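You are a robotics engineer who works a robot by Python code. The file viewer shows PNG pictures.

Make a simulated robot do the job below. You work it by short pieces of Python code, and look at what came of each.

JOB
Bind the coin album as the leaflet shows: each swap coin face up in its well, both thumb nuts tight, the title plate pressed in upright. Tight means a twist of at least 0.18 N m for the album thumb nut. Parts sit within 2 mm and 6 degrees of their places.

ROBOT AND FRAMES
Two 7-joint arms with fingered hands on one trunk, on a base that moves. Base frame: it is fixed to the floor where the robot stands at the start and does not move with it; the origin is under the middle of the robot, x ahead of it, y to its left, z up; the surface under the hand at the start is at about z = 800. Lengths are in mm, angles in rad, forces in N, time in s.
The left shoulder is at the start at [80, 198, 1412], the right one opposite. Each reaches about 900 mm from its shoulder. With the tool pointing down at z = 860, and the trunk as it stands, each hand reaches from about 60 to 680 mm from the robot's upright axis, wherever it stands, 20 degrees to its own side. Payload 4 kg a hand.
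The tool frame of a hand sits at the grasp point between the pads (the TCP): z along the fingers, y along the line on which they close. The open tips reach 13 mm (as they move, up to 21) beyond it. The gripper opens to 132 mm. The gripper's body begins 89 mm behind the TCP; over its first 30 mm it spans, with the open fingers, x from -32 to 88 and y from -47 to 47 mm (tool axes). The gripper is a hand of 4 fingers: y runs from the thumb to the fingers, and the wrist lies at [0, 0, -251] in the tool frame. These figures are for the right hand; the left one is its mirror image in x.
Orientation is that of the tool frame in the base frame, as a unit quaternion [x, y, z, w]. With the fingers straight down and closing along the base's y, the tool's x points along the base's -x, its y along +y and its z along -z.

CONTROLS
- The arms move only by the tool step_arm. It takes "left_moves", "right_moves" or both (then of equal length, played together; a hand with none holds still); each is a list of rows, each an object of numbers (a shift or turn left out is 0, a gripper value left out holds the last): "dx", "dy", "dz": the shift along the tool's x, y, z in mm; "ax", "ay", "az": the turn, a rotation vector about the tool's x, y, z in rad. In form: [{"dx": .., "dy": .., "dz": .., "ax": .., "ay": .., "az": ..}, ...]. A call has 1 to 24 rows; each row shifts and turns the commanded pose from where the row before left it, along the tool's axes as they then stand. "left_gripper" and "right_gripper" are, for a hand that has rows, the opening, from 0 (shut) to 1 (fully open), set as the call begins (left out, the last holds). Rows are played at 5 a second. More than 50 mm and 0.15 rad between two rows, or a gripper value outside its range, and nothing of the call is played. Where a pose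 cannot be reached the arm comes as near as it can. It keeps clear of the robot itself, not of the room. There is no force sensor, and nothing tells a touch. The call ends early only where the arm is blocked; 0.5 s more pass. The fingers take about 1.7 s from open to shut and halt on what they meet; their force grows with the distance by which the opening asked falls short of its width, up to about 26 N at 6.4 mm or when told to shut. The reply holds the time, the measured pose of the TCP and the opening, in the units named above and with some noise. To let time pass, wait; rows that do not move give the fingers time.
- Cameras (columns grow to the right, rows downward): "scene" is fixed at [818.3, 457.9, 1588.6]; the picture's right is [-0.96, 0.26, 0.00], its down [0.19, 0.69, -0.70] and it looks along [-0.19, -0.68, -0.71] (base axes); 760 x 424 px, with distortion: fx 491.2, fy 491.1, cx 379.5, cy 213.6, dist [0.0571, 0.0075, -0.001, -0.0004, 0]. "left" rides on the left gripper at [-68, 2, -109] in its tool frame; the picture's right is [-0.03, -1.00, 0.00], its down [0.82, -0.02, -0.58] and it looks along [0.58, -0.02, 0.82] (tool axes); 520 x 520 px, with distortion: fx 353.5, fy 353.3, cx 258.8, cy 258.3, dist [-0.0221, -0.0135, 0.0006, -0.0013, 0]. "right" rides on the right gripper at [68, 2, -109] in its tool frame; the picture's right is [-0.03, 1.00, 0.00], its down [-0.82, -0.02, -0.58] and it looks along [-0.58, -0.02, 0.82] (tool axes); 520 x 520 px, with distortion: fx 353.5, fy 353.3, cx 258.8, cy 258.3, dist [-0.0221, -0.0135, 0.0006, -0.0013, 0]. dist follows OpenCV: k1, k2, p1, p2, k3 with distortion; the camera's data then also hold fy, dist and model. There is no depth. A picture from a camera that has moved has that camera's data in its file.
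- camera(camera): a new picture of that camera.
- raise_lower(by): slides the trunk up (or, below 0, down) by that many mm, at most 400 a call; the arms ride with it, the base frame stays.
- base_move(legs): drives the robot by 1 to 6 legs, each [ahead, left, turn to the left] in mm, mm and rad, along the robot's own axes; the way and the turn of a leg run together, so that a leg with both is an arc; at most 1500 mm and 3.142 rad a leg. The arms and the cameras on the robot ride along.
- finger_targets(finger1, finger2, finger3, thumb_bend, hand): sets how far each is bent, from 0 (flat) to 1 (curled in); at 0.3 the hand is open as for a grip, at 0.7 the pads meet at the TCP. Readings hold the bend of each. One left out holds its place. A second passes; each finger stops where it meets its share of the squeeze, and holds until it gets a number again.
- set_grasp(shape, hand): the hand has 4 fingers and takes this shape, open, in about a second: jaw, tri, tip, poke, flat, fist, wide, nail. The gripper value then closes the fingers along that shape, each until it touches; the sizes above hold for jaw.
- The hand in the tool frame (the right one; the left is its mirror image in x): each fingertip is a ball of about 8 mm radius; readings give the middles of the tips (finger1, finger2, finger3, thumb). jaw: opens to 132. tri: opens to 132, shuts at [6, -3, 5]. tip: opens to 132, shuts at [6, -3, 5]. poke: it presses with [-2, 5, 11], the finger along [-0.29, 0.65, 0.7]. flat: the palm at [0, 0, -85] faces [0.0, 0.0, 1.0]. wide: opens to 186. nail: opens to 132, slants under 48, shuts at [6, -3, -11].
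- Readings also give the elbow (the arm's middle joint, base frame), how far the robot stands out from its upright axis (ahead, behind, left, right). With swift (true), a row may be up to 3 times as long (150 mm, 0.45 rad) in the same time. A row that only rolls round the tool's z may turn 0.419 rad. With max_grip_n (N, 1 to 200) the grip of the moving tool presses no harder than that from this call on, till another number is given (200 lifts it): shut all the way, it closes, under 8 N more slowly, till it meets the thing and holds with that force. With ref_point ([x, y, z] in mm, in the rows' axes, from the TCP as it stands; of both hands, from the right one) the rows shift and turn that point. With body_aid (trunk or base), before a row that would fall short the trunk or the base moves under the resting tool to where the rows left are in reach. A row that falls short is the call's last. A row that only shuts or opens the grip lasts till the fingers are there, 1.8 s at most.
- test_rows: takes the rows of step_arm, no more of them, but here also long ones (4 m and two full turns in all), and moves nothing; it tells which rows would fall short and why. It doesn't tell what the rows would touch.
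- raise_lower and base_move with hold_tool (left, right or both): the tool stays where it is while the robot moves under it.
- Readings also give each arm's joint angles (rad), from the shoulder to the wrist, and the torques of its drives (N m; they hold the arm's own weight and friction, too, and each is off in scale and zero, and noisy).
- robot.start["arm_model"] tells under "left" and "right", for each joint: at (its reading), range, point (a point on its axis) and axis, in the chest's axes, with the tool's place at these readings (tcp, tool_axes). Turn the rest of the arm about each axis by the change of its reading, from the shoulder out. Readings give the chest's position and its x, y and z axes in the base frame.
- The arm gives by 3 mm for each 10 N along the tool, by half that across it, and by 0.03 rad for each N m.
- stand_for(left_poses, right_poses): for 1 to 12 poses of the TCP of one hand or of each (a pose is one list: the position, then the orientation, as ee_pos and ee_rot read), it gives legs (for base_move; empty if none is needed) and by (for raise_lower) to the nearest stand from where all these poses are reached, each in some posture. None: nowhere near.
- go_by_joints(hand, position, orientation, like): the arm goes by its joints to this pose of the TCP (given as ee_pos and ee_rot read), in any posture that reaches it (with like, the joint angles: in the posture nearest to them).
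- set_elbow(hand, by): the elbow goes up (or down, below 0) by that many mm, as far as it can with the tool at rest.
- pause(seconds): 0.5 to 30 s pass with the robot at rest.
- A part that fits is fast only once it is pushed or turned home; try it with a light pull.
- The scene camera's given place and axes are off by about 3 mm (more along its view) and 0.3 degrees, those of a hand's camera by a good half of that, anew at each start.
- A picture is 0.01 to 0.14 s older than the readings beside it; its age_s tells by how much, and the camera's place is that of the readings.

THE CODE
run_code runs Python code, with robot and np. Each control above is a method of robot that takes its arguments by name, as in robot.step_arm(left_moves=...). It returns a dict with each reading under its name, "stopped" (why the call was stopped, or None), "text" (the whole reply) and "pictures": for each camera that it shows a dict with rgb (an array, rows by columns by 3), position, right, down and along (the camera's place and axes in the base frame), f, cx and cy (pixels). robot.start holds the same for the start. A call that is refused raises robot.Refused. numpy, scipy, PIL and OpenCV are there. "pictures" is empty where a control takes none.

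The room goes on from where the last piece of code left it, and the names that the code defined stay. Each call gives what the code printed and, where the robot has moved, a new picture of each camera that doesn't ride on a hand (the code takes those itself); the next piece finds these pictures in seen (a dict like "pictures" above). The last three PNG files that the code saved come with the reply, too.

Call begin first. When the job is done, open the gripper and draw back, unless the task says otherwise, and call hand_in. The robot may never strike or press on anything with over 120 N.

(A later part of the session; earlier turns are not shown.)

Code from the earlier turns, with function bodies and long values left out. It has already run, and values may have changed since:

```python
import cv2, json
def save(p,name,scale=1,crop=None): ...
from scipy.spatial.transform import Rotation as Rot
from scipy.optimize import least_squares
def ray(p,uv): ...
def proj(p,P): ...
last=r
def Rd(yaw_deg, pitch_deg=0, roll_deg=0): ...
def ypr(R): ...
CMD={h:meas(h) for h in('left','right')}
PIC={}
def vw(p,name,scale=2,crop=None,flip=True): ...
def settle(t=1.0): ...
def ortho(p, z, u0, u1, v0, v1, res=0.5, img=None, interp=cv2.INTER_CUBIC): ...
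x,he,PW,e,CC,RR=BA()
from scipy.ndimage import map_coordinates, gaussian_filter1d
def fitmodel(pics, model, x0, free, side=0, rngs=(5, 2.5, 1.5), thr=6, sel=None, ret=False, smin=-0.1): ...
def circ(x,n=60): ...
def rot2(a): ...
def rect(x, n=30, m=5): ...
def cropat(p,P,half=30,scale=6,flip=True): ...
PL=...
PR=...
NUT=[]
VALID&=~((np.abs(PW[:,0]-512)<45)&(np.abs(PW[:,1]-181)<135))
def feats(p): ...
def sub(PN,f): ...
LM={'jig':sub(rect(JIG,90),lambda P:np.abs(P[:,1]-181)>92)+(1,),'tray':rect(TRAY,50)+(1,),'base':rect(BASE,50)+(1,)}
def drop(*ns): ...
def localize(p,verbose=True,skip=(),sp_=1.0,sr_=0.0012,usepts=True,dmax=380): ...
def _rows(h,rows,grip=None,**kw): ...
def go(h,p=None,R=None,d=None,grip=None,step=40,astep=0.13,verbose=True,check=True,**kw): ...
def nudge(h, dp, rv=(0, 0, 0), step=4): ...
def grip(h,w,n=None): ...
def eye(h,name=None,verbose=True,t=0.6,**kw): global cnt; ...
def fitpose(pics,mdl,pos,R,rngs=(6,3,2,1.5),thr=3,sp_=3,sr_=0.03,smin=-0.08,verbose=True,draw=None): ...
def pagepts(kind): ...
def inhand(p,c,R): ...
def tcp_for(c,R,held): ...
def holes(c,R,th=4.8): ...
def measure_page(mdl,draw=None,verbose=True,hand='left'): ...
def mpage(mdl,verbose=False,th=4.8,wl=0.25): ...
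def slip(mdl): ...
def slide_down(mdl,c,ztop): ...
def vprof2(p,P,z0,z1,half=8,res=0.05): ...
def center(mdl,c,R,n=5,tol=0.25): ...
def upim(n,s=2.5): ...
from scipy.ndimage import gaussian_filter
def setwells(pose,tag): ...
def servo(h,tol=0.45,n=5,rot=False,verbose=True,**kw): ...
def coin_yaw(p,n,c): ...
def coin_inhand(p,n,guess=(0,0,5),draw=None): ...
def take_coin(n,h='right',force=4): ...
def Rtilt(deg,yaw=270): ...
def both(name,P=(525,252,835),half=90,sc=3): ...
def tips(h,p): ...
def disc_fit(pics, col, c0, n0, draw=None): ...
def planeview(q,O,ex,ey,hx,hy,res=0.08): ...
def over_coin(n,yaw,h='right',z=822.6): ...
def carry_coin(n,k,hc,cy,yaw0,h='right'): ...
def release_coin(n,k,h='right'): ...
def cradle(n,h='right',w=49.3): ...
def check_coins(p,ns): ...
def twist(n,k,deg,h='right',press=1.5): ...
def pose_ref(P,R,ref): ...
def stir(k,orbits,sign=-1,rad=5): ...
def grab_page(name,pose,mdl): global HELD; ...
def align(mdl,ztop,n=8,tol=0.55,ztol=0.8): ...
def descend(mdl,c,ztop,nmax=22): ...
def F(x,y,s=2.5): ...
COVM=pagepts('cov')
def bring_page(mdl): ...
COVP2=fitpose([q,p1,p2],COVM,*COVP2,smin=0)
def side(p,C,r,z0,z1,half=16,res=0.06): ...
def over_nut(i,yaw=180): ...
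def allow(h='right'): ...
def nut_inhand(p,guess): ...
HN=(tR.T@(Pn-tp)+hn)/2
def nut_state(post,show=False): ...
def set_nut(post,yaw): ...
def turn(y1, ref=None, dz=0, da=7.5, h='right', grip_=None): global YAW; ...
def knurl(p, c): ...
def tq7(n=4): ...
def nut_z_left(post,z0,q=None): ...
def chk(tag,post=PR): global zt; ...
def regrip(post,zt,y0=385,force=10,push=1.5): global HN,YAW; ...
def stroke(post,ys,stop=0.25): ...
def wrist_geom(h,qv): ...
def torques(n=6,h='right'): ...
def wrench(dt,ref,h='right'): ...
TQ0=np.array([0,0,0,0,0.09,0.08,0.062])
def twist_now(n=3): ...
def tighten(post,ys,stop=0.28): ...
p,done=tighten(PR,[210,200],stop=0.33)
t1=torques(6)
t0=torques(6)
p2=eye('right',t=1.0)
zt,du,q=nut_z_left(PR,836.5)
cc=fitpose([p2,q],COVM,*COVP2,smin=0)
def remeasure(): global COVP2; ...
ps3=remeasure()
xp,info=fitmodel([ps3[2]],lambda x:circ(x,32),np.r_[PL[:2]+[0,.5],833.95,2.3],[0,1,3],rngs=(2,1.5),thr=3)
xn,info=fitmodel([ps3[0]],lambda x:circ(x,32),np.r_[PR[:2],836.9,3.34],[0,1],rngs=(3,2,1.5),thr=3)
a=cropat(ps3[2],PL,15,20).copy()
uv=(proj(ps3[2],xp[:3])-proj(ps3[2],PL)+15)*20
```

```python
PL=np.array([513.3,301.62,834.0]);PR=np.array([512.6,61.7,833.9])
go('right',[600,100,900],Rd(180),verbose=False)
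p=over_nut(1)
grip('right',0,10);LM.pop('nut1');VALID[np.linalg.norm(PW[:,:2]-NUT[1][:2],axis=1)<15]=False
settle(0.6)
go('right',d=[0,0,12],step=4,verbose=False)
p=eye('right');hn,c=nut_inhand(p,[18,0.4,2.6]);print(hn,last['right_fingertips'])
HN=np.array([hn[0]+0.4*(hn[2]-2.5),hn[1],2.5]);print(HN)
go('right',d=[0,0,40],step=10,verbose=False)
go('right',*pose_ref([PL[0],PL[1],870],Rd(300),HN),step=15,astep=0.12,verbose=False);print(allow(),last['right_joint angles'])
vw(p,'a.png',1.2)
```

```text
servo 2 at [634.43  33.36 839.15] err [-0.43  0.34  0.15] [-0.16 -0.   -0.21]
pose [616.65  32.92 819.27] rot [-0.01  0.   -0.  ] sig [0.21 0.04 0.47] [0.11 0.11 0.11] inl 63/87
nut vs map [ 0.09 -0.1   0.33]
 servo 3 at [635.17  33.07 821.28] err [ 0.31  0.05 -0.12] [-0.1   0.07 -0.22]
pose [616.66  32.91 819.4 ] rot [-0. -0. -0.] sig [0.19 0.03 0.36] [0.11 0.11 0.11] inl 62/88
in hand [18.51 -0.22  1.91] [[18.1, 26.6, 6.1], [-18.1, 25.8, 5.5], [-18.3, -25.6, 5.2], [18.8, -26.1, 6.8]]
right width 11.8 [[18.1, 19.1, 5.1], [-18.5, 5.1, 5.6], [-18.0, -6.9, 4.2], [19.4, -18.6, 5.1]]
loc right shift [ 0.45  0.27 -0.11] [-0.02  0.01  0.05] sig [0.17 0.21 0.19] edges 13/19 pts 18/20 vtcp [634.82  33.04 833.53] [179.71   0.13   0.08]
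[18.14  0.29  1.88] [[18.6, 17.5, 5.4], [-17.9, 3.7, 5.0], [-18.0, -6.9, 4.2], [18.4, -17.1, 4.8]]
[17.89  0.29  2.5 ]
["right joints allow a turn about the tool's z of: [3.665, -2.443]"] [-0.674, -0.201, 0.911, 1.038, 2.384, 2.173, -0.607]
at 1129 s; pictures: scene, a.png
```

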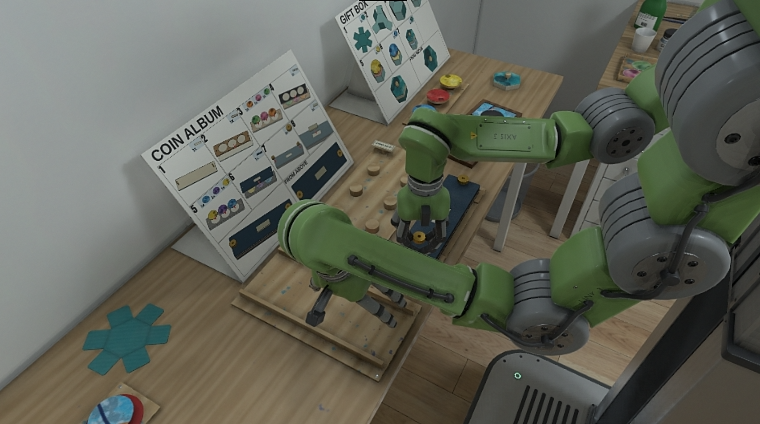

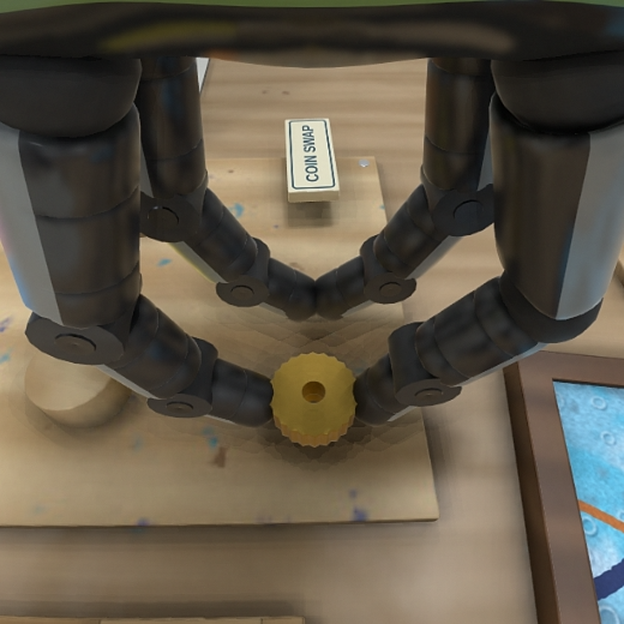

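```python
YAW=300.
turn(420,da=8)
go('right',*pose_ref([PL[0],PL[1],853],Rd(420),HN),step=5,verbose=False)
p=servo('right',tol=0.4);localize(p);q=eye('left',t=0)
hn,c=nut_inhand(p,HN);tp,tR=p['vtcp']
d=ray(p,proj(p,c))[0]
x,info=fitmodel([p,q],lambda x:circ(x,32),np.r_[c,3.34],[0,1,2],rngs=(3,2,1.5),thr=2);print(c,x,info,tR.T@(x[:3]-tp),HN)
a0=cropat(q,PL+[0,0,8],42,8)
if np.linalg.norm(tR.T@(x[:3]-tp)-HN)<1.2: HN=(HN+tR.T@(x[:3]-tp))/2
save(np.hstack([cv2.resize(p['rgb'][::-1,::-1],(672,672),interpolation=cv2.INTER_CUBIC),a0]),'a.png')
```

```text
servo 4 at [504.04 286.16 855.61] err [-0.06 -0.11  0.11] [ 0.05  0.15 -0.29]
loc right shift [ 0.07 -0.31 -0.32] [-0.02  0.   -0.02] sig [0.19 0.21 0.16] edges 76/102 pts 1/1 vtcp [504.04 286.16 855.61] [59.71 -0.03  0.15]
loc left shift [-0.78  0.56 -0.61] [0.01 0.03 0.02] sig [0.33 0.28 0.4 ] edges 48/51 pts 5/5 vtcp [539.02 491.3  897.38] [-90.01  20.15   0.01]
[512.68 301.53 852.94] [512.95 302.   854.03   3.34] (63, 0.29) [18.17 -0.29  1.58] [17.89  0.29  2.5 ]
at 1139 s; pictures: scene, a.png
```

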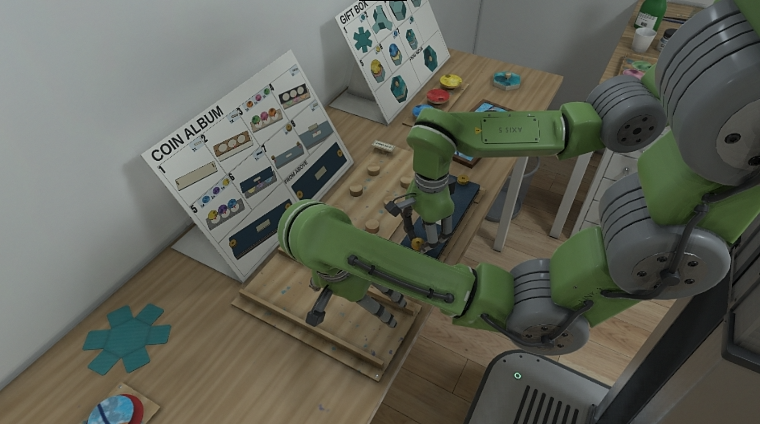

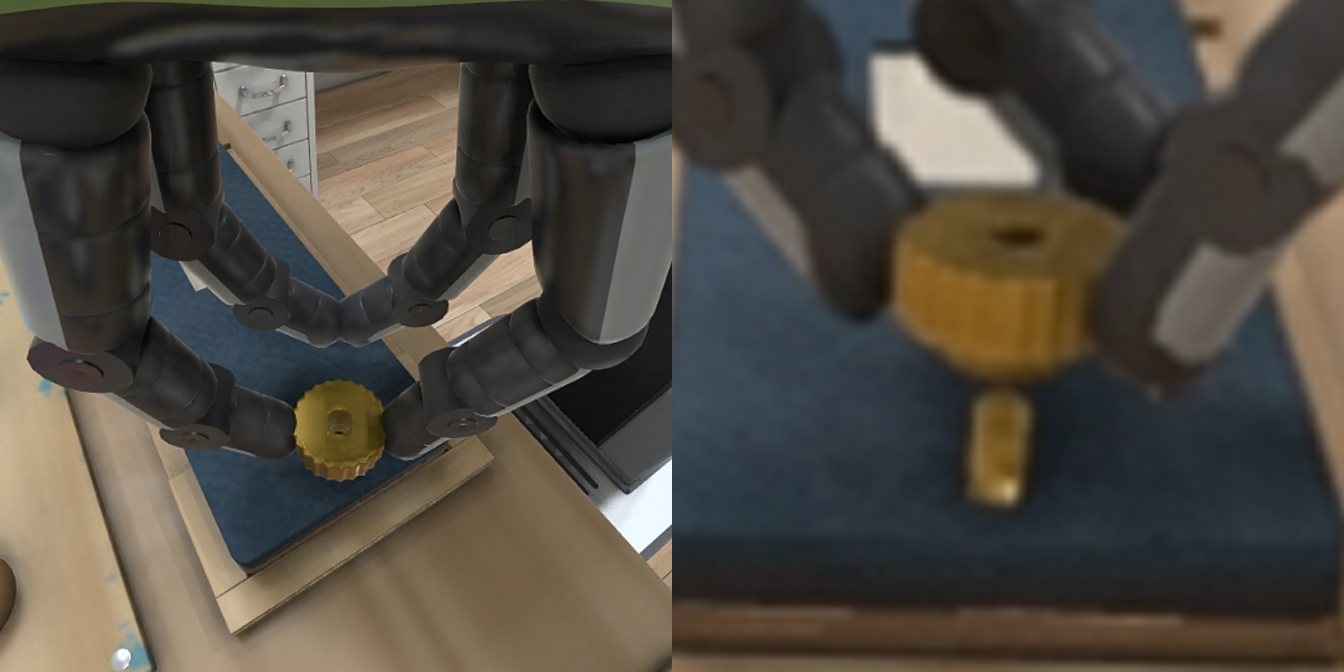

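```python
print(HN)
p=set_nut(PL,420)
for i in range(4):
    tp,tR=p['vtcp']
    if (tp+tR@HN)[2]-(CMD['right'][0]+CMD['right'][1]@HN)[2]>1.3: break
    go('right',d=[0,0,-1.0],verbose=False);p,c,act=nut_state(PL)
zt,du,q=nut_z_left(PL,840.5);print('nut top',zt,du,twist_now())
save(np.hstack([cropat(p,PL+[0,0,6],70,4),cropat(q,PL,35,8)]),'a.png')
```

```text
[18.03 -0.    2.04]
 servo 6 at [505.41 285.44 852.21] err [ 1.12 -0.56  0.17] [ 0.12  0.29 -0.29]
  nut [  0.41  -0.94 848.15] by hand [  0.33  -0.74 848.5 ] lag z -0.3 slip [-0.13  0.17  0.35] yaw [59.7 -0.1  0.3] tq7 0.07
  nut [  0.44  -2.54 847.18] by hand [  0.38  -2.32 847.62] lag z 0.02 slip [-0.15  0.17  0.43] yaw [59.7 -0.   0.2] tq7 0.04
  nut [  0.13   0.13 846.4 ] by hand [ -0.09   0.08 846.15] lag z -0.25 slip [ 0.16  0.16 -0.25] yaw [59.7 -0.1  0.2] tq7 0.08
  nut [  0.26   0.97 845.62] by hand [ -0.03   0.78 845.08] lag z -0.12 slip [ 0.31  0.15 -0.55] yaw [59.7 -0.   0.2] tq7 0.08
  nut [  0.29   1.27 844.32] by hand [ -0.03   1.04 843.65] lag z -0.35 slip [ 0.36  0.16 -0.67] yaw [59.7  0.   0.2] tq7 0.05
  nut [  0.02   0.53 841.88] by hand [ -0.24   0.44 841.62] lag z -1.18 slip [ 0.21  0.17 -0.27] yaw [59.6 -0.   0.2] tq7 0.08
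  nut [  0.34  -0.28 841.56] by hand [  0.15  -0.34 841.41] lag z -0.19 slip [ 0.14  0.14 -0.15] yaw [59.7 -0.   0.2] tq7 0.06
  nut [ -0.15  -0.34 840.43] by hand [ -0.28  -0.3  839.96] lag z -0.44 slip [ 0.03  0.13 -0.47] yaw [59.7  0.   0.2] tq7 0.09
  nut [ -0.16  -1.23 840.05] by hand [ -0.1   -0.59 839.79] lag z 0.39 slip [-0.58  0.26 -0.26] yaw [59.7  0.   0.2] tq7 0.06
  nut [ -0.13  -0.26 839.78] by hand [ -0.04   0.28 839.28] lag z 0.88 slip [-0.5  0.2 -0.5] yaw [59.6  0.1  0.2] tq7 0.06
  nut [ -0.11  -0.3  839.63] by hand [  0.03   0.36 838.88] lag z 1.48 slip [-0.63  0.21 -0.75] yaw [59.6  0.2  0.2] tq7 0.11
nut top 840.55 -0.35 [ 1.78  0.2  -0.02 -0.    0.    0.01]
at 1164 s; pictures: scene, a.png
```

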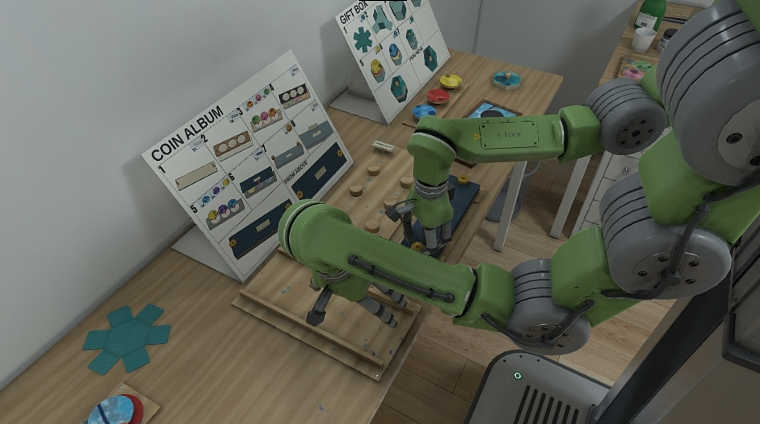

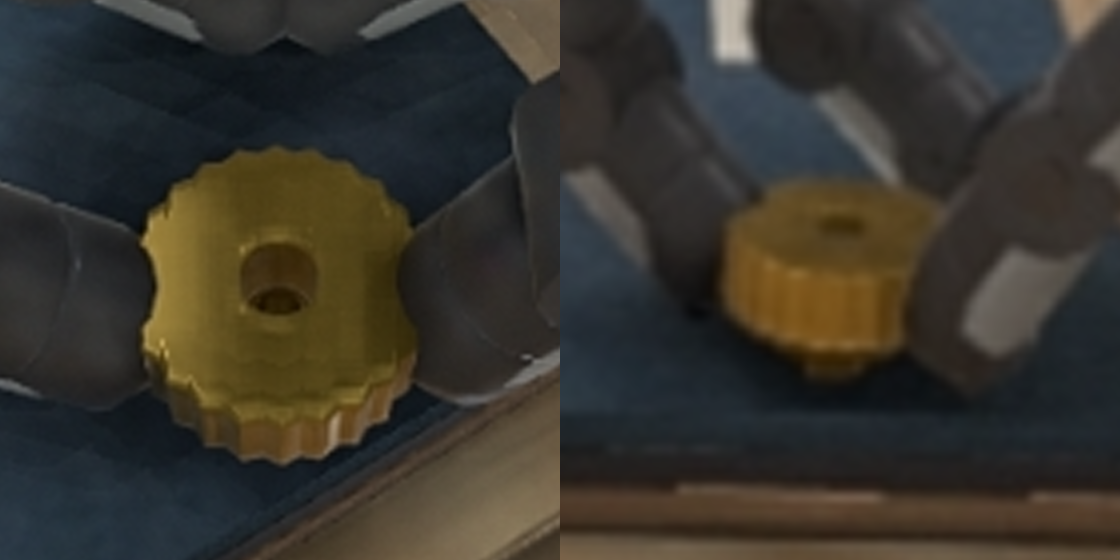

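```python
def quick(post,ys):
    for y in ys:
        turn(y,dz=(y-YAW)/360);w=twist_now(1)
        p=eye('right',verbose=False,t=0);hn,c=nut_inhand(p,HN);tp,tR=p['vtcp']
        print('  yaw',y,'F',w[:2].round(1),'twist',round(w[5],2),'hand',tp+tR@HN-[post[0],post[1],0],'inhand',hn)
        if w[5]>0.16 or abs(hn[0]-18.2)>4: return p,True
    return p,False
for s in range(2):
    if s: regrip(PL,zt,y0=420)
    p,done=quick(PL,[345,270,195,110])
    zt,du,q=nut_z_left(PL,zt-0.85);print('nut top',zt,du)
    if done: break
save(np.hstack([cropat(p,PL+[0,0,6],70,4),cropat(q,PL,35,8)]),'a.png')
```

```text
yaw 345 F [ 0.2 -1.5] twist 0.04 hand [  0.08   0.88 838.35] inhand [17.7   0.81  1.75]
  yaw 270 F [-2.6  0.7] twist 0.05 hand [  0.31   0.69 838.36] inhand [17.82  0.22  2.75]
  yaw 195 F [-1.4  2.7] twist 0.01 hand [  0.48   0.7  837.85] inhand [18.02 -0.42  1.25]
  yaw 110 F [1.  2.4] twist 0.04 hand [  0.68   0.79 838.  ] inhand [17.23 -0.73  1.91]
nut top 839.33 -0.74
 servo 2 at [503.85 285.57 842.11] err [-0.09 -0.44 -0.02] [-0.06  0.2   0.05]
  yaw 345 F [2.6 1.6] twist 0.05 hand [ -1.49   0.42 838.27] inhand [19.37 -0.    2.76]
  yaw 270 F [2.2 0.7] twist -0.01 hand [ -0.48   0.65 838.6 ] inhand [18.65  0.35  4.87]
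  yaw 195 F [4.1 1.1] twist -0.0 hand [  1.34  -0.77 837.77] inhand [19.2   0.59  2.69]
  yaw 110 F [2.8 0.8] twist 0.03 hand [ -1.1   -1.51 838.34] inhand [19.11  0.71  3.08]
nut top 838.72 0.1
at 1205 s; pictures: scene, a.png
```

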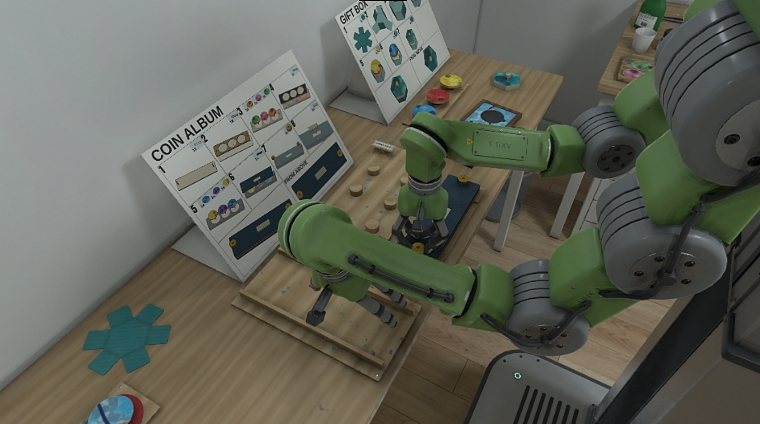

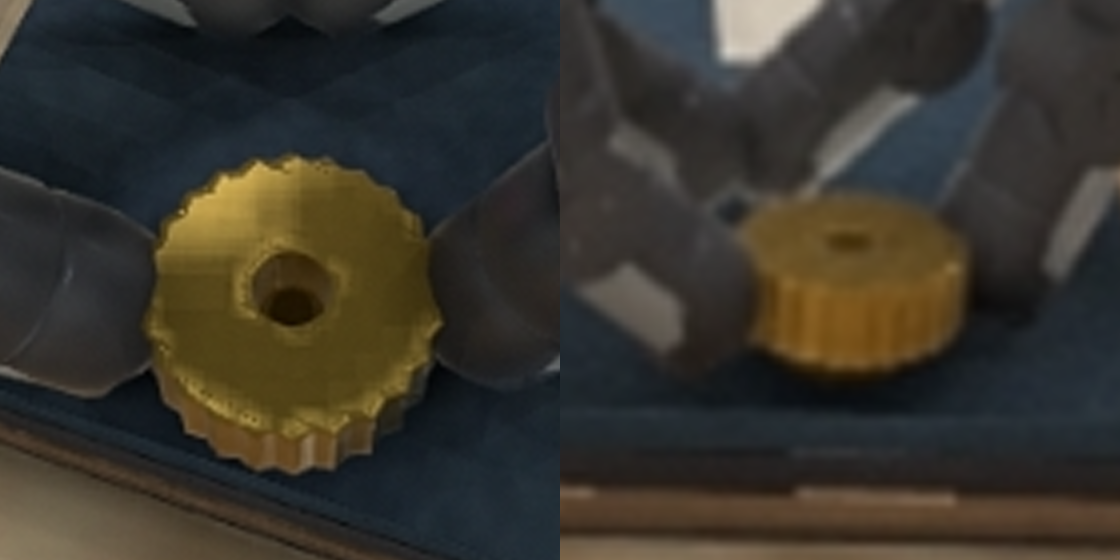

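```python
for s in range(2):
    regrip(PL,zt-0.2,y0=420,push=1.2 if s==0 else 0.8)
    p,done=quick(PL,[345,270,195,110] if s==0 else [350,290,240,190,150,110])
    if done: break
    zt,du,q=nut_z_left(PL,zt-0.85);print('nut top',zt,du)
save(np.hstack([cropat(p,PL+[0,0,6],70,4),cropat(q,PL,35,8)]),'a.png')
```

```text
servo 3 at [503.89 285.92 841.43] err [-0.05 -0.09  0.11] [-0.06 -0.03 -0.14]
  yaw 345 F [-1.3 -1.6] twist -0.0 hand [ -0.83   0.18 838.41] inhand [17.91  1.17  2.71]
  yaw 270 F [-2.6 -0.4] twist 0.03 hand [ -1.22  -0.32 839.14] inhand [17.97  0.75  4.04]
  yaw 195 F [-1.1  2.2] twist -0.01 hand [ -0.5    0.9  838.87] inhand [18.   -0.55  3.26]
  yaw 110 F [0.3 0. ] twist -0.02 hand [ -0.48   2.78 840.43] inhand [17.47 -0.38  3.92]
nut top 837.9 0.39
 servo 2 at [503.99 286.42 840.82] err [0.05 0.41 0.32] [ 0.12 -0.03  0.17]
  yaw 350 F [-3.9 -0.9] twist 0.01 hand [  0.1    0.42 838.2 ] inhand [17.61  0.94  3.12]
  yaw 290 F [-1.9 -1.7] twist 0.04 hand [ -0.05   0.99 837.07] inhand [18.33  0.95  3.25]
  yaw 240 F [-3.   0.1] twist 0.03 hand [ -0.64  -0.03 840.03] inhand [19.58  0.12  3.49]
  yaw 190 F [-2.   0.6] twist 0.02 hand [  0.4    0.7  837.59] inhand [18.66 -0.11  3.02]
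  yaw 150 F [0.5 0.9] twist 0.04 hand [  0.11   0.05 837.97] inhand [18.34 -0.37  2.92]
  yaw 110 F [0.6 0.1] twist 0.03 hand [ -0.     0.76 839.78] inhand [17.98 -0.29  4.05]
nut top 836.53 -0.48
at 1266 s; pictures: scene, a.png
```

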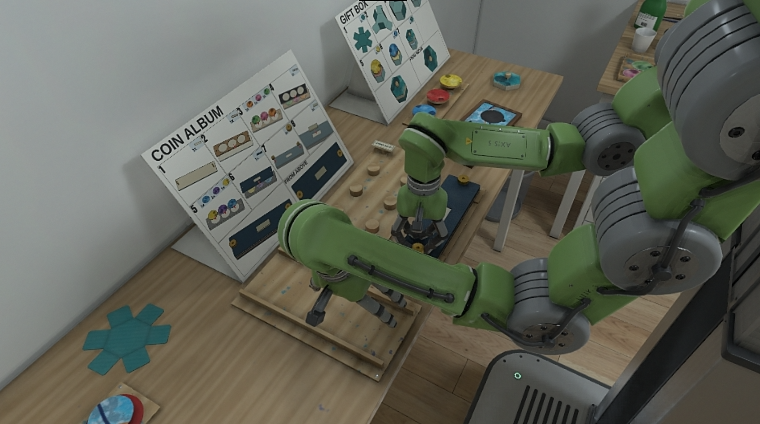

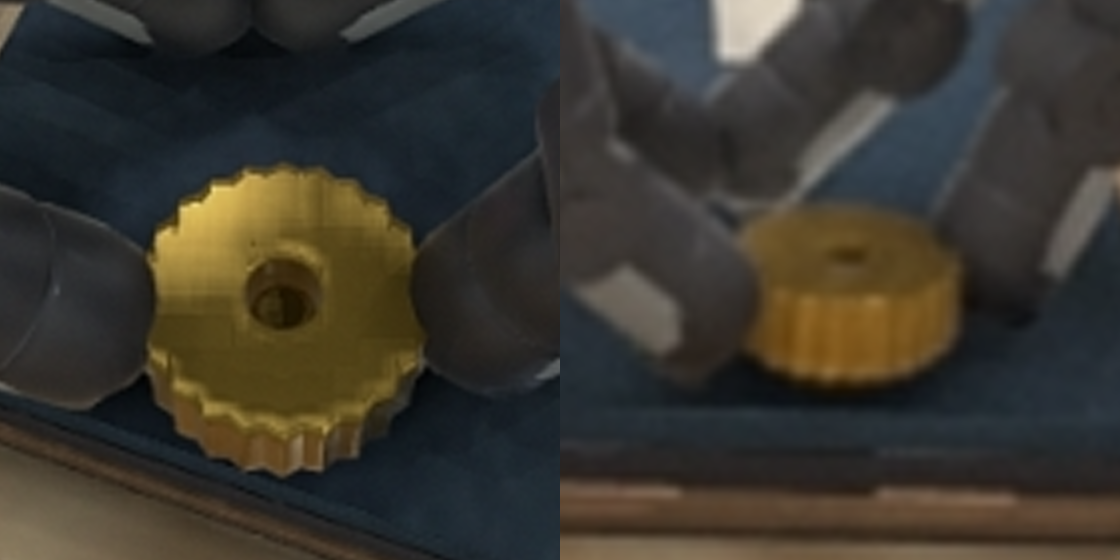

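```python
def tighten2(post,y_end,stop=0.295):
    w=twist_now(2)
    while YAW>y_end+1:
        st=25 if w[5]<0.09 else 12 if w[5]<0.22 else 8
        turn(max(y_end,YAW-st),da=5);w=twist_now(2 if w[5]<0.2 else 4)
        p=eye('right',verbose=False,t=0);hn,c=nut_inhand(p,HN);tp,tR=p['vtcp'];k=knurl(p,c);yw=ypr(tR)[0]
        print('  yaw',YAW,'F',w[:2].round(1),'twist',round(w[5],3),'hand z',(tp+tR@HN)[2].round(1),'inhand',hn,'knurl in-hand',round((k[1]-yw+7.5)%15-7.5,1))
        if w[5]>stop or abs(hn[0]-18.2)>4: return p,True
    return p,False
regrip(PL,836.8,y0=420,force=26,push=0.3)
p,done=tighten2(PL,110)
print(done)
```

```text
servo 4 at [504.   285.89 839.98] err [ 0.06 -0.12  0.38] [-0.23 -0.06 -0.03]
  yaw 395 F [ 1.  -0.5] twist 0.003 hand z 837.7 inhand [17.48  1.18  3.15] knurl in-hand -0.2
  yaw 370 F [ 1.  -1.1] twist 0.022 hand z 837.4 inhand [17.86  0.95  3.15] knurl in-hand 0.2
  yaw 345 F [ 0.1 -1. ] twist 0.031 hand z 837.2 inhand [17.9   1.05  2.87] knurl in-hand -0.1
  yaw 320 F [-2.5 -1.3] twist 0.027 hand z 836.4 inhand [17.91  1.35  3.2 ] knurl in-hand -1.3
  yaw 295 F [-3.1 -1.1] twist 0.002 hand z 835.9 inhand [18.44  1.23  2.42] knurl in-hand -1.4
  yaw 270 F [-4.2 -0.1] twist 0.04 hand z 837.4 inhand [18.43  0.9   3.87] knurl in-hand -2.1
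  yaw 245 F [-3.9  1.5] twist 0.036 hand z 839.4 inhand [18.67  0.63  3.91] knurl in-hand -1.4
  yaw 220 F [-3.2  2. ] twist 0.031 hand z 839.1 inhand [18.65  0.47  3.18] knurl in-hand -2.7
  yaw 195 F [-2.4  4.1] twist 0.032 hand z 835.9 inhand [18.48  0.29  3.  ] knurl in-hand -2.7
  yaw 170 F [-1.   4.1] twist 0.044 hand z 836.7 inhand [18.22  0.05  2.8 ] knurl in-hand -2.3
  yaw 145 F [1.5 3. ] twist 0.079 hand z 837.5 inhand [17.6   0.17  3.42] knurl in-hand -1.8
  yaw 120 F [1.5 2.6] twist 0.096 hand z 837.9 inhand [17.63  0.28  4.01] knurl in-hand -2.6
  yaw 110 F [3.6 2.2] twist 0.093 hand z 837.8 inhand [17.53  0.39  3.55] knurl in-hand -2.2
False
at 1317 s; pictures: scene
```

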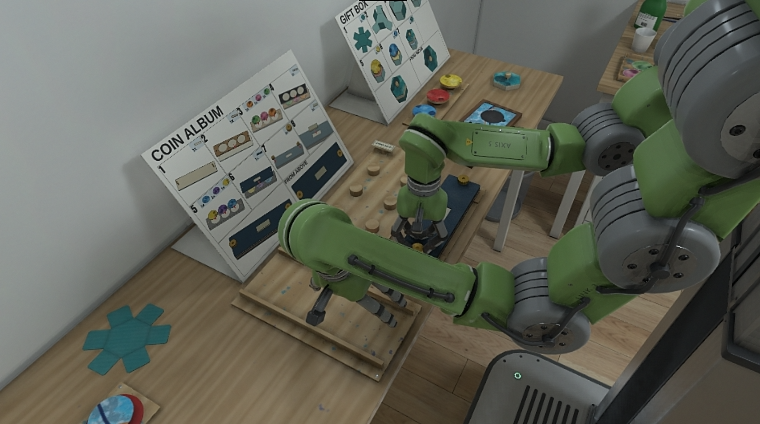

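```python
regrip(PL,836.6,y0=370,force=26,push=0.2)
p,done=tighten2(PL,180)
t1=torques(6)
_rows('right',[dict(dx=0)],38/131.6)
t0=torques(6);print(done,t1,t0,'F,M',wrench(t1-t0,np.array([18.2,0,5])))
go('right',d=[0,0,40],step=10,verbose=False)
go('right',[545,300,900],Rd(180,10),grip=1,verbose=False);p2=eye('right',t=1.0)
zt,du,q=nut_z_left(PL,836.5);print('nut top',zt,du)
save(np.hstack([cropat(p2,PL,70,5),cropat(q,PL,50,7)]),'a.png')
```

```text
servo 1 at [495.1  298.83 839.65] err [-0.22  0.08  0.25] [-0.08 -0.08  0.23]
  yaw 345 F [-1.6 -1.9] twist 0.133 hand z 836.6 inhand [18.41  0.61  3.07] knurl in-hand -1.1
  yaw 333 F [-0.8 -2.9] twist 0.156 hand z 836.7 inhand [18.1   0.31  3.2 ] knurl in-hand 0.2
  yaw 321 F [-1.7 -3.4] twist 0.18 hand z 836.9 inhand [18.15  0.51  2.95] knurl in-hand 0.3
  yaw 309 F [-0.9 -2.3] twist 0.191 hand z 836.9 inhand [18.5   0.41  2.31] knurl in-hand 1.0
  yaw 297 F [-3.5 -2.8] twist 0.234 hand z 837.0 inhand [18.66  0.34  2.87] knurl in-hand 1.9
  yaw 289 F [-2.1 -2.1] twist 0.239 hand z 837.1 inhand [18.48  0.27  3.07] knurl in-hand 2.7
  yaw 281 F [-2.2 -3. ] twist 0.267 hand z 837.1 inhand [18.25  0.38  3.55] knurl in-hand 3.5
  yaw 273 F [-2.1 -1.8] twist 0.286 hand z 837.0 inhand [18.64  0.51  3.92] knurl in-hand 4.0
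  yaw 265 F [-1.9 -2.8] twist 0.291 hand z 837.0 inhand [18.89  0.68  3.8 ] knurl in-hand 2.6
  yaw 257 F [-2.6 -2.3] twist 0.331 hand z 837.5 inhand [19.14  0.66  2.96] knurl in-hand 4.7
True [ 0.27 13.71 11.91  8.16  0.02 -0.37  0.34] [-0.04 11.31 10.27  6.94  0.09  0.09  0.06] F,M [-2.61 -2.32 -0.94  0.   -0.    0.32]
loc right shift [ 0.61  0.02 -0.27] [0.01 0.07 0.06] sig [0.16 0.23 0.19] edges 110/163 pts 13/13 vtcp [545.91 300.99 901.05] [-179.37   10.14   -0.13]
nut top 837.05 0.17
at 1372 s; pictures: scene, a.png
```

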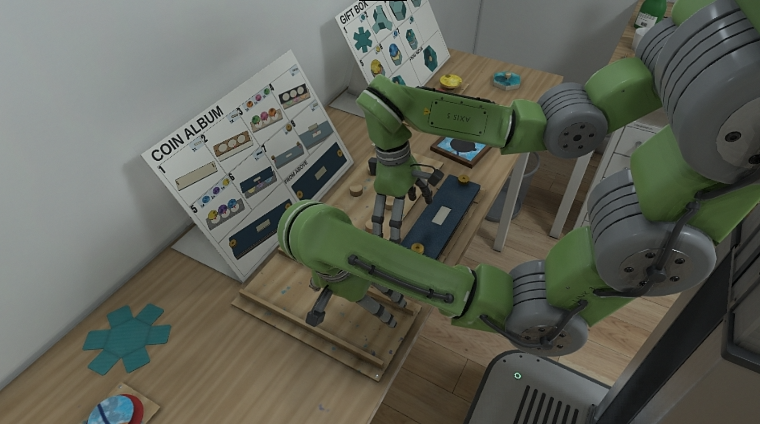

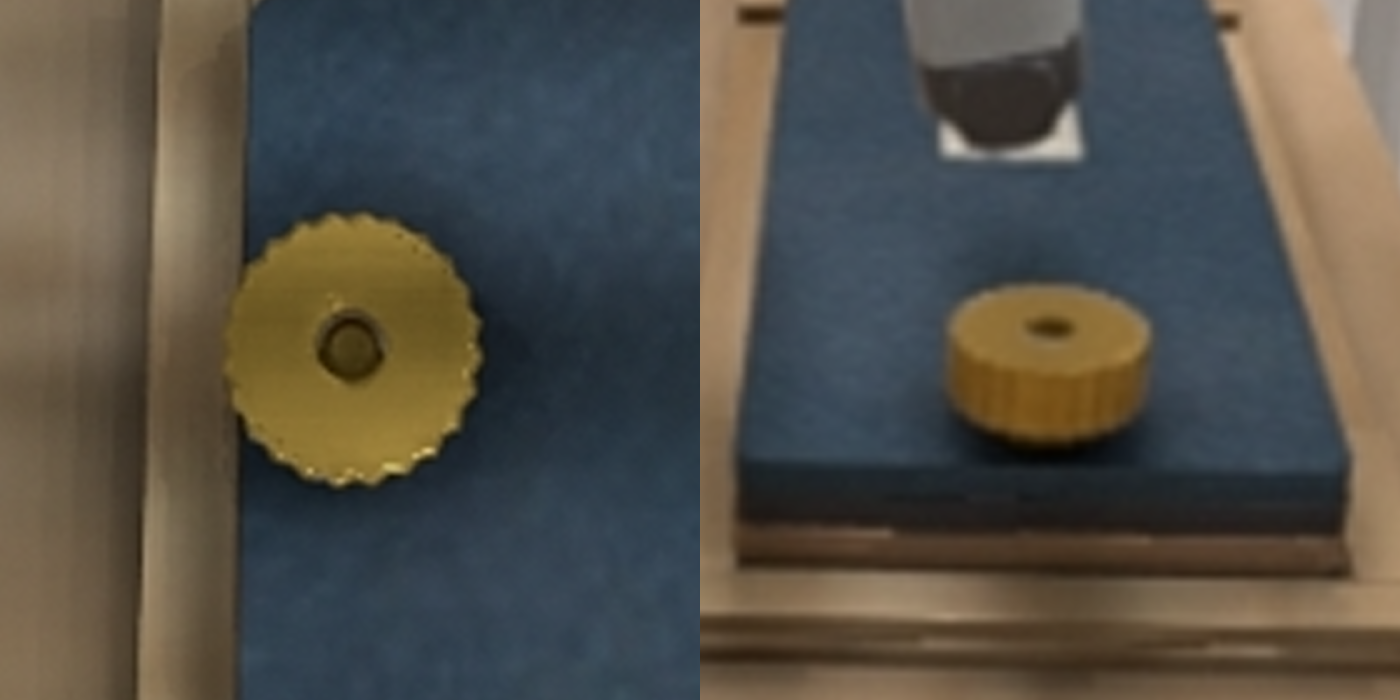

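```python
ps3=remeasure()
go('right',[700,31,880],Rd(180,0),verbose=False);t1_=eye('right')
go('right',[720,31,875],Rd(270,0),verbose=False);t2_=eye('right')
tp_=[t1_,t2_,PIC['CR9'],PIC['CR11'],PIC['CR1'],PIC['CR2']]
x0=np.r_[738.1,31.3,826.5,90,28,11]
TITLE,info=fitmodel(tp_,lambda x:rect(x,24,2),x0,range(6),side=1,rngs=(4,2,1.5),smin=-0.02);print(TITLE,info)
T2,info=fitmodel(tp_,lambda x:rect(x,24,2),TITLE,range(6),side=0,rngs=(2,1.5));print(T2,info)
save(np.hstack([ortho(t1_,826.5,700,775,10,55,0.1),ortho(t2_,826.5,700,775,10,55,0.1),ortho(ps3[1],822.5,475,550,145,220,0.1)]),'a.png')
```

```text
loc right shift [-0.18 -0.59 -0.33] [-0.02  0.02 -0.06] sig [0.19 0.22 0.17] edges 68/83 pts 37/39 vtcp [543.39  69.26 901.32] [-179.42   10.04   -0.15]
loc right shift [ 0.61 -0.04  0.64] [ 0.   -0.01 -0.03] sig [0.16 0.24 0.15] edges 93/115 pts 17/18 vtcp [531.38 181.   916.96] [-179.42   10.07   -0.21]
loc right shift [-0.71 -0.16  0.03] [-0.    0.08 -0.05] sig [0.22 0.25 0.2 ] edges 73/79 pts 12/14 vtcp [545.61 299.9  902.39] [-179.42   10.02   -0.13]
pose [512.84 181.14 822.22] rot [ 0.03  0.4  -0.31] sig [0.04 0.07 0.16] [0.14 0.43 0.04] inl 152/161
pose [512.94 180.85 822.16] rot [ 0.06  0.17 -0.33] sig [0.03 0.07 0.12] [0.08 0.22 0.03] inl 214/235
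pose [512.87 180.95 822.57] rot [-0.14  1.23 -0.4 ] sig [0.05 0.11 0.32] [0.25 0.51 0.05] inl 131/144
pose [512.89 181.   822.31] rot [-0.    0.36 -0.33] sig [0.02 0.05 0.08] [0.06 0.18 0.02] inl 487/537
loc right shift [-0.78 -0.23  0.21] [-0.02  0.03  0.03] sig [0.25 0.23 0.31] edges 28/30 pts 11/11 vtcp [704.59  32.46 881.12] [-179.39    0.09   -0.09]
loc right shift [ 0.74 -0.04  0.07] [-0.01  0.01 -0.  ] sig [0.21 0.15 0.2 ] edges 59/66 pts 14/16 vtcp [722.78  33.59 875.71] [-89.56  -0.27  -0.07]
[736.8   31.88 826.69  92.17  26.81   8.85] (225, 0.12)
[736.76  31.91 826.93  92.11  26.71   8.81] (369, 0.13)
at 1384 s; pictures: scene, a.png
```

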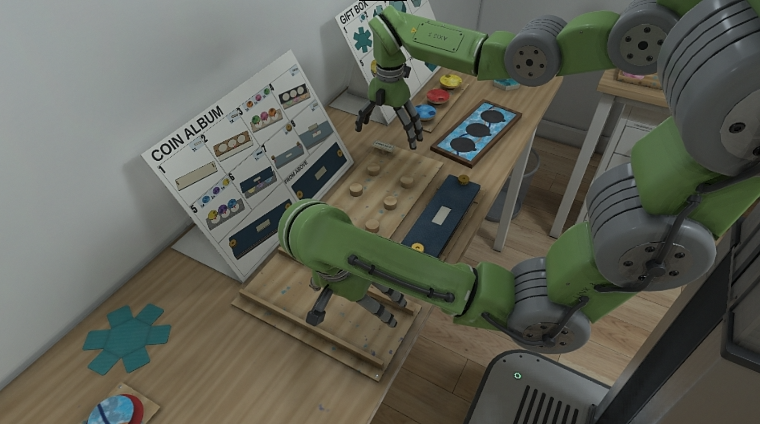

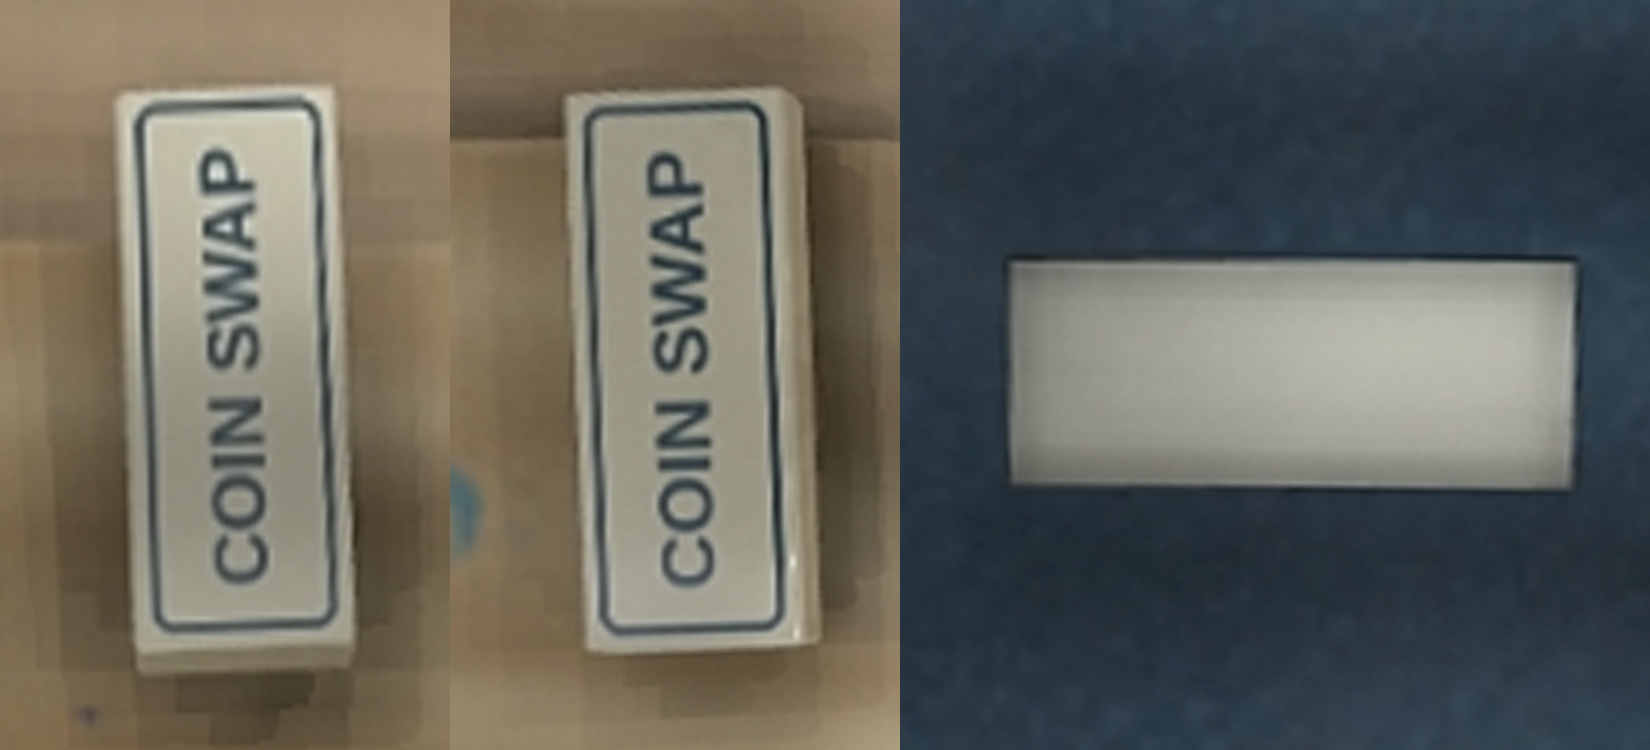

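```python
TC=np.array([738.05,31.55,826.5]);TR=rot2(np.radians(92.2))   # plate frame: y along its length
gx,gy=np.meshgrid(np.arange(-10.2,10.21,0.3),np.arange(-27.3,27.31,0.3));GP=np.c_[gx.ravel(),gy.ravel(),0*gx.ravel()]
def samp(p,P,sig=0):
    g=p['rgb'].astype(float).mean(2)
    if sig: g=gaussian_filter(g,sig)
    uv=proj(p,P);return map_coordinates(g,[uv[:,1],uv[:,0]],order=1)
def nrm(v):
    v=v.reshape(gx.shape);m=gaussian_filter(v,12);return (v/m-1).ravel()
REFP=t1_
def plate_fit(pics,c,R,verbose=True,sr_=0.02):
    x=np.zeros(6)
    for sig in(3,1.5,0.6):
        ref=nrm(samp(REFP,GP@TR.T+TC,sig*0.7));G=[gaussian_filter(p['rgb'].astype(float).mean(2),sig*0.7*np.linalg.norm(REFP['position']-TC)/np.linalg.norm(p['position']-c)) for p in pics]
        def f(x):
            P=GP[::3]@(Rot.from_rotvec(x[3:]).as_matrix()@R).T+c+x[:3] if False else GP@(Rot.from_rotvec(x[3:]).as_matrix()@R).T+c+x[:3];out=[]
            for p,g in zip(pics,G):
                uv=proj(p,P);v=nrm(map_coordinates(g,[uv[:,1],uv[:,0]],order=1));out.append((v/v.std()-ref/ref.std())[::3]*0.5)
            return np.r_[np.concatenate(out),x[:3]/3,x[3:5]/sr_,x[5]/0.1]
        s=least_squares(f,x,x_scale=[1,1,1,.02,.02,.02],diff_step=None,loss='soft_l1',f_scale=0.5,max_nfev=25);x=s.x
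    c2,R2=c+x[:3],Rot.from_rotvec(x[3:]).as_matrix()@R
    e=Rot.from_matrix(R2).as_euler('zyx',degrees=True)
    if verbose: print('plate',c2,'yaw',e[0].round(2),'normal',np.degrees(R2[:2,2]),'rms',np.sqrt(np.mean(s.fun**2)).round(3))
    return c2,R2
plate_fit([t2_],TC,TR);plate_fit([PIC['CR9']],TC,TR)
go('right',[TC[0],TC[1],870],Rd(182.2),grip=34/131.6,verbose=False)
go('right',[TC[0],TC[1],846],step=8,verbose=False);p=servo('right',tol=0.6);plate_fit([p],TC,TR)
go('right',[TC[0],TC[1],830.8],step=4,verbose=False);p=servo('right',tol=0.4);c0,R0_=plate_fit([p],TC,TR)
print(inhand(p,c0,R0_)[0],last['right_fingertips'])
vw(p,'a.png',1.5)
```

```text
plate [737.74  31.81 826.5 ] yaw 92.14 normal [-0.01 -0.21] rms 0.123
plate [738.11  31.85 826.26] yaw 92.13 normal [-0.07 -0.18] rms 0.136
 servo 2 at [738.02  31.62 846.26] err [-0.03  0.07  0.26] [ 0.07  0.18 -0.01]
plate [737.94  31.59 826.68] yaw 92.15 normal [ 0.2  -0.15] rms 0.197
 servo 0 at [737.96  31.86 830.69] err [-0.09  0.31 -0.11] [-0.03  0.23 -0.03]
plate [737.72  31.67 827.23] yaw 92.12 normal [0.64 0.13] rms 0.204
[ 0.23 -0.18  3.45] [[17.8, 25.5, 4.8], [-17.7, 24.9, 5.2], [-18.3, -25.2, 5.3], [17.7, -24.9, 5.4]]
at 1393 s; pictures: scene, a.png
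```

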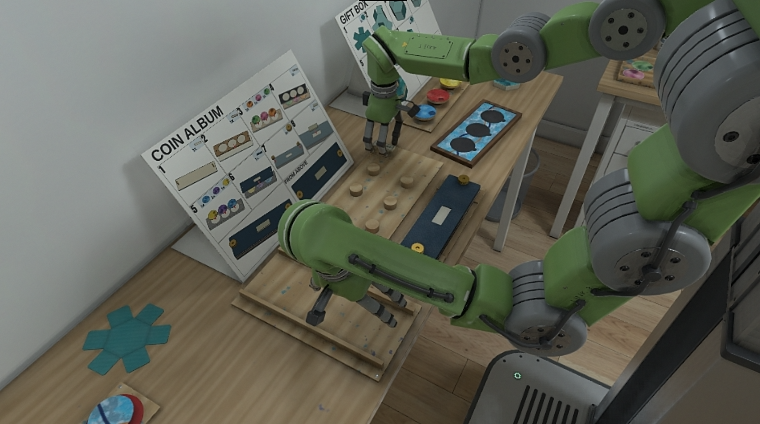

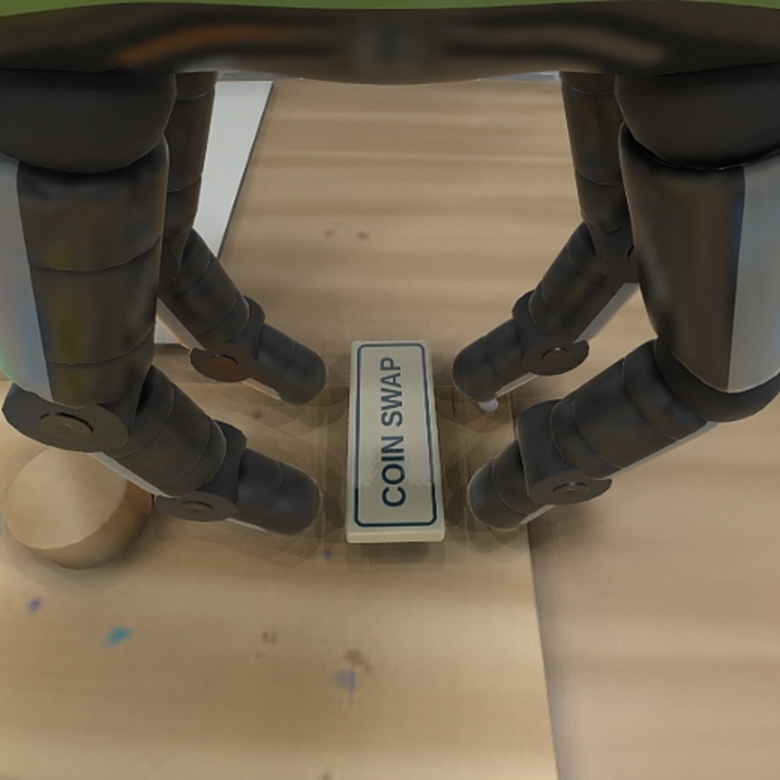

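```python
grip('right',25,6);grip('right',17,6)
p=eye('right',verbose=False);c1,R1=plate_fit([p],c0,R0_);print(inhand(p,c1,R1)[0])
go('right',d=[0,0,10],step=3,verbose=False)
p=eye('right',verbose=False);c1,R1=plate_fit([p],c1+[0,0,10],R1);HP=inhand(p,c1,R1);print(HP[0])
vw(p,'a.png',1.5)
```

```text
right width 25.3 [[17.8, 21.2, 4.3], [-17.3, 20.9, 5.4], [-17.9, -19.5, 5.2], [18.4, -19.6, 4.6]]
right width 21.4 [[18.2, 16.8, 4.7], [-17.7, 16.2, 4.2], [-18.1, -16.6, 3.9], [17.8, -16.5, 4.8]]
plate [738.36  31.52 826.83] yaw 92.15 normal [-0.32 -0.2 ] rms 0.28
[-0.42 -0.44  3.96]
plate [738.31  32.43 835.87] yaw 92.12 normal [-0.55 -0.41] rms 0.285
[-0.47 -0.45  4.05]
at 1399 s; pictures: scene, a.png
```

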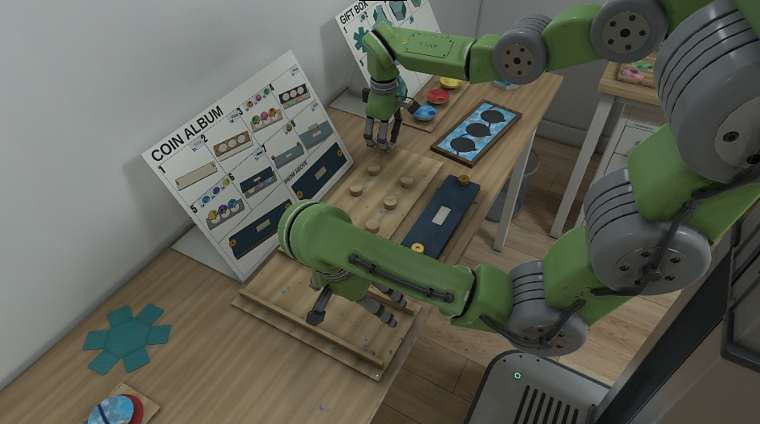

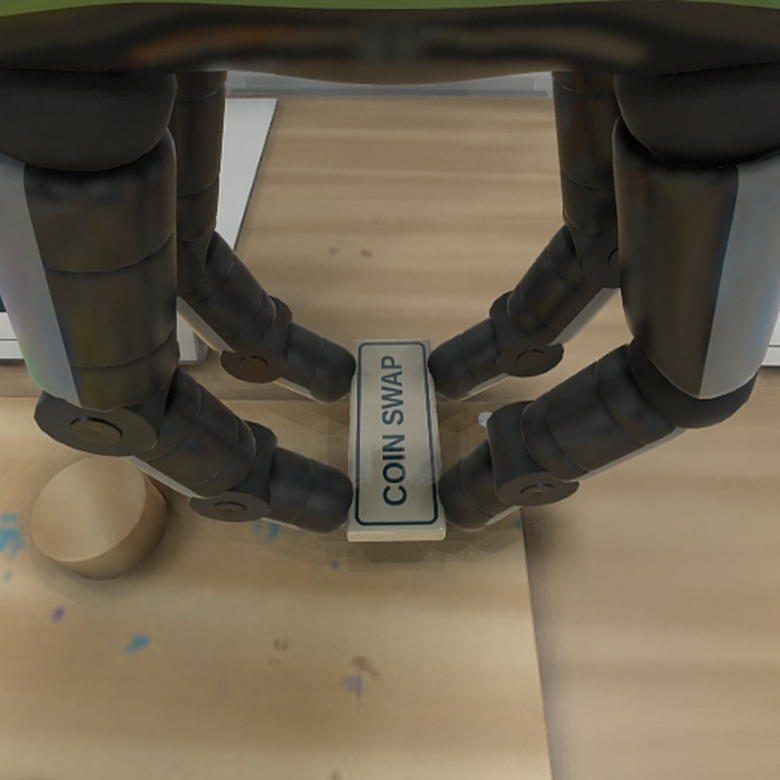

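```python
CYAW=np.degrees(Rot.from_matrix(COVP2[1]).as_rotvec()[2]);RC=COVP2[0].copy();RC[2]=822.45;RCR=rot2(np.radians(CYAW))
go('right',d=[0,0,30],step=8,verbose=False)
tp,tR=tcp_for(RC+[0,0,45],RCR,HP);print(tp,ypr(tR))
go('right',(CMD['right'][0]+tp)/2,Rd(136),step=12,astep=0.1,verbose=False)
go('right',tp,tR,step=12,astep=0.1,verbose=False)
p=eye('right');tp,tR=p['vtcp'];cc=fitpose([p],COVM,*COVP2,smin=0,rngs=(2,1.5))
c1,R1=plate_fit([p],tp+tR@HP[0],tR@HP[1]);print(inhand(p,c1,R1)[0])
a0=p['rgb'][::-1,::-1]
RECFULL=LM['rec'];P_,N_=rect(np.r_[RC,CYAW,28.5,11.45],12,2);k=N_[:,1]>0.9
LM['rec']=(np.repeat(P_[k],2,0),np.repeat(N_[k],2,0),-1)
go('right',*tcp_for(RC+[0,0,17],RCR,HP),step=5,verbose=False)
def mplate():
    p=eye('right',verbose=False);tp,tR=p['vtcp']
    c,R=plate_fit([p],tp+tR@HP[0],tR@HP[1],verbose=False)
    yaw=Rot.from_matrix(R).as_euler('zyx',degrees=True)[0]-CYAW
    print('  plate-recess',c-RC,'yaw',round(yaw,2),'normal',np.degrees(R[:2,2]),'inhand',inhand(p,c,R)[0]);return p,c,R,yaw
p,c,R,yaw=mplate();localize(p)
q=eye('left',t=0);plate_fit([q],c,R)
save(np.hstack([a0,p['rgb'][::-1,::-1],cropat(q,RC,52,5)]),'a.png',1.2)
```

```text
[513.36 181.42 871.51] [89.69  0.64  0.3 ]
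loc right shift [ 0.15 -0.5   0.19] [-0.02 -0.01 -0.04] sig [0.18 0.12 0.15] edges 113/126 pts 8/9 vtcp [512.43 182.04 871.  ] [89.75  0.81  0.14]
pose [512.87 181.01 822.34] rot [ 0.01 -0.07 -0.35] sig [0.05 0.07 0.12] [0.06 0.29 0.03] inl 110/140
plate [512.48 181.67 866.92] yaw 0.02 normal [ 0.29 -0.02] rms 0.219
[-0.42  0.05  4.08]
  plate-recess [ 0.02 -0.24 16.49] yaw 0.44 normal [ 0.01 -0.26] inhand [-0.53 -0.08  4.25]
loc right shift [-0.19 -0.22 -0.42] [ 0.07 -0.01  0.04] sig [0.16 0.08 0.12] edges 117/137 pts 4/5 vtcp [513.   181.23 843.2 ] [89.78  0.8   0.15]
loc left shift [-0.75  1.31 -0.9 ] [0.02 0.01 0.03] sig [0.32 0.31 0.4 ] edges 56/56 pts 4/4 vtcp [538.93 490.93 897.31] [-90.01  20.13   0.04]
plate [513.03 177.92 839.11] yaw 0.44 normal [-0.12 -0.65] rms 0.517
at 1409 s; pictures: scene, a.png
```

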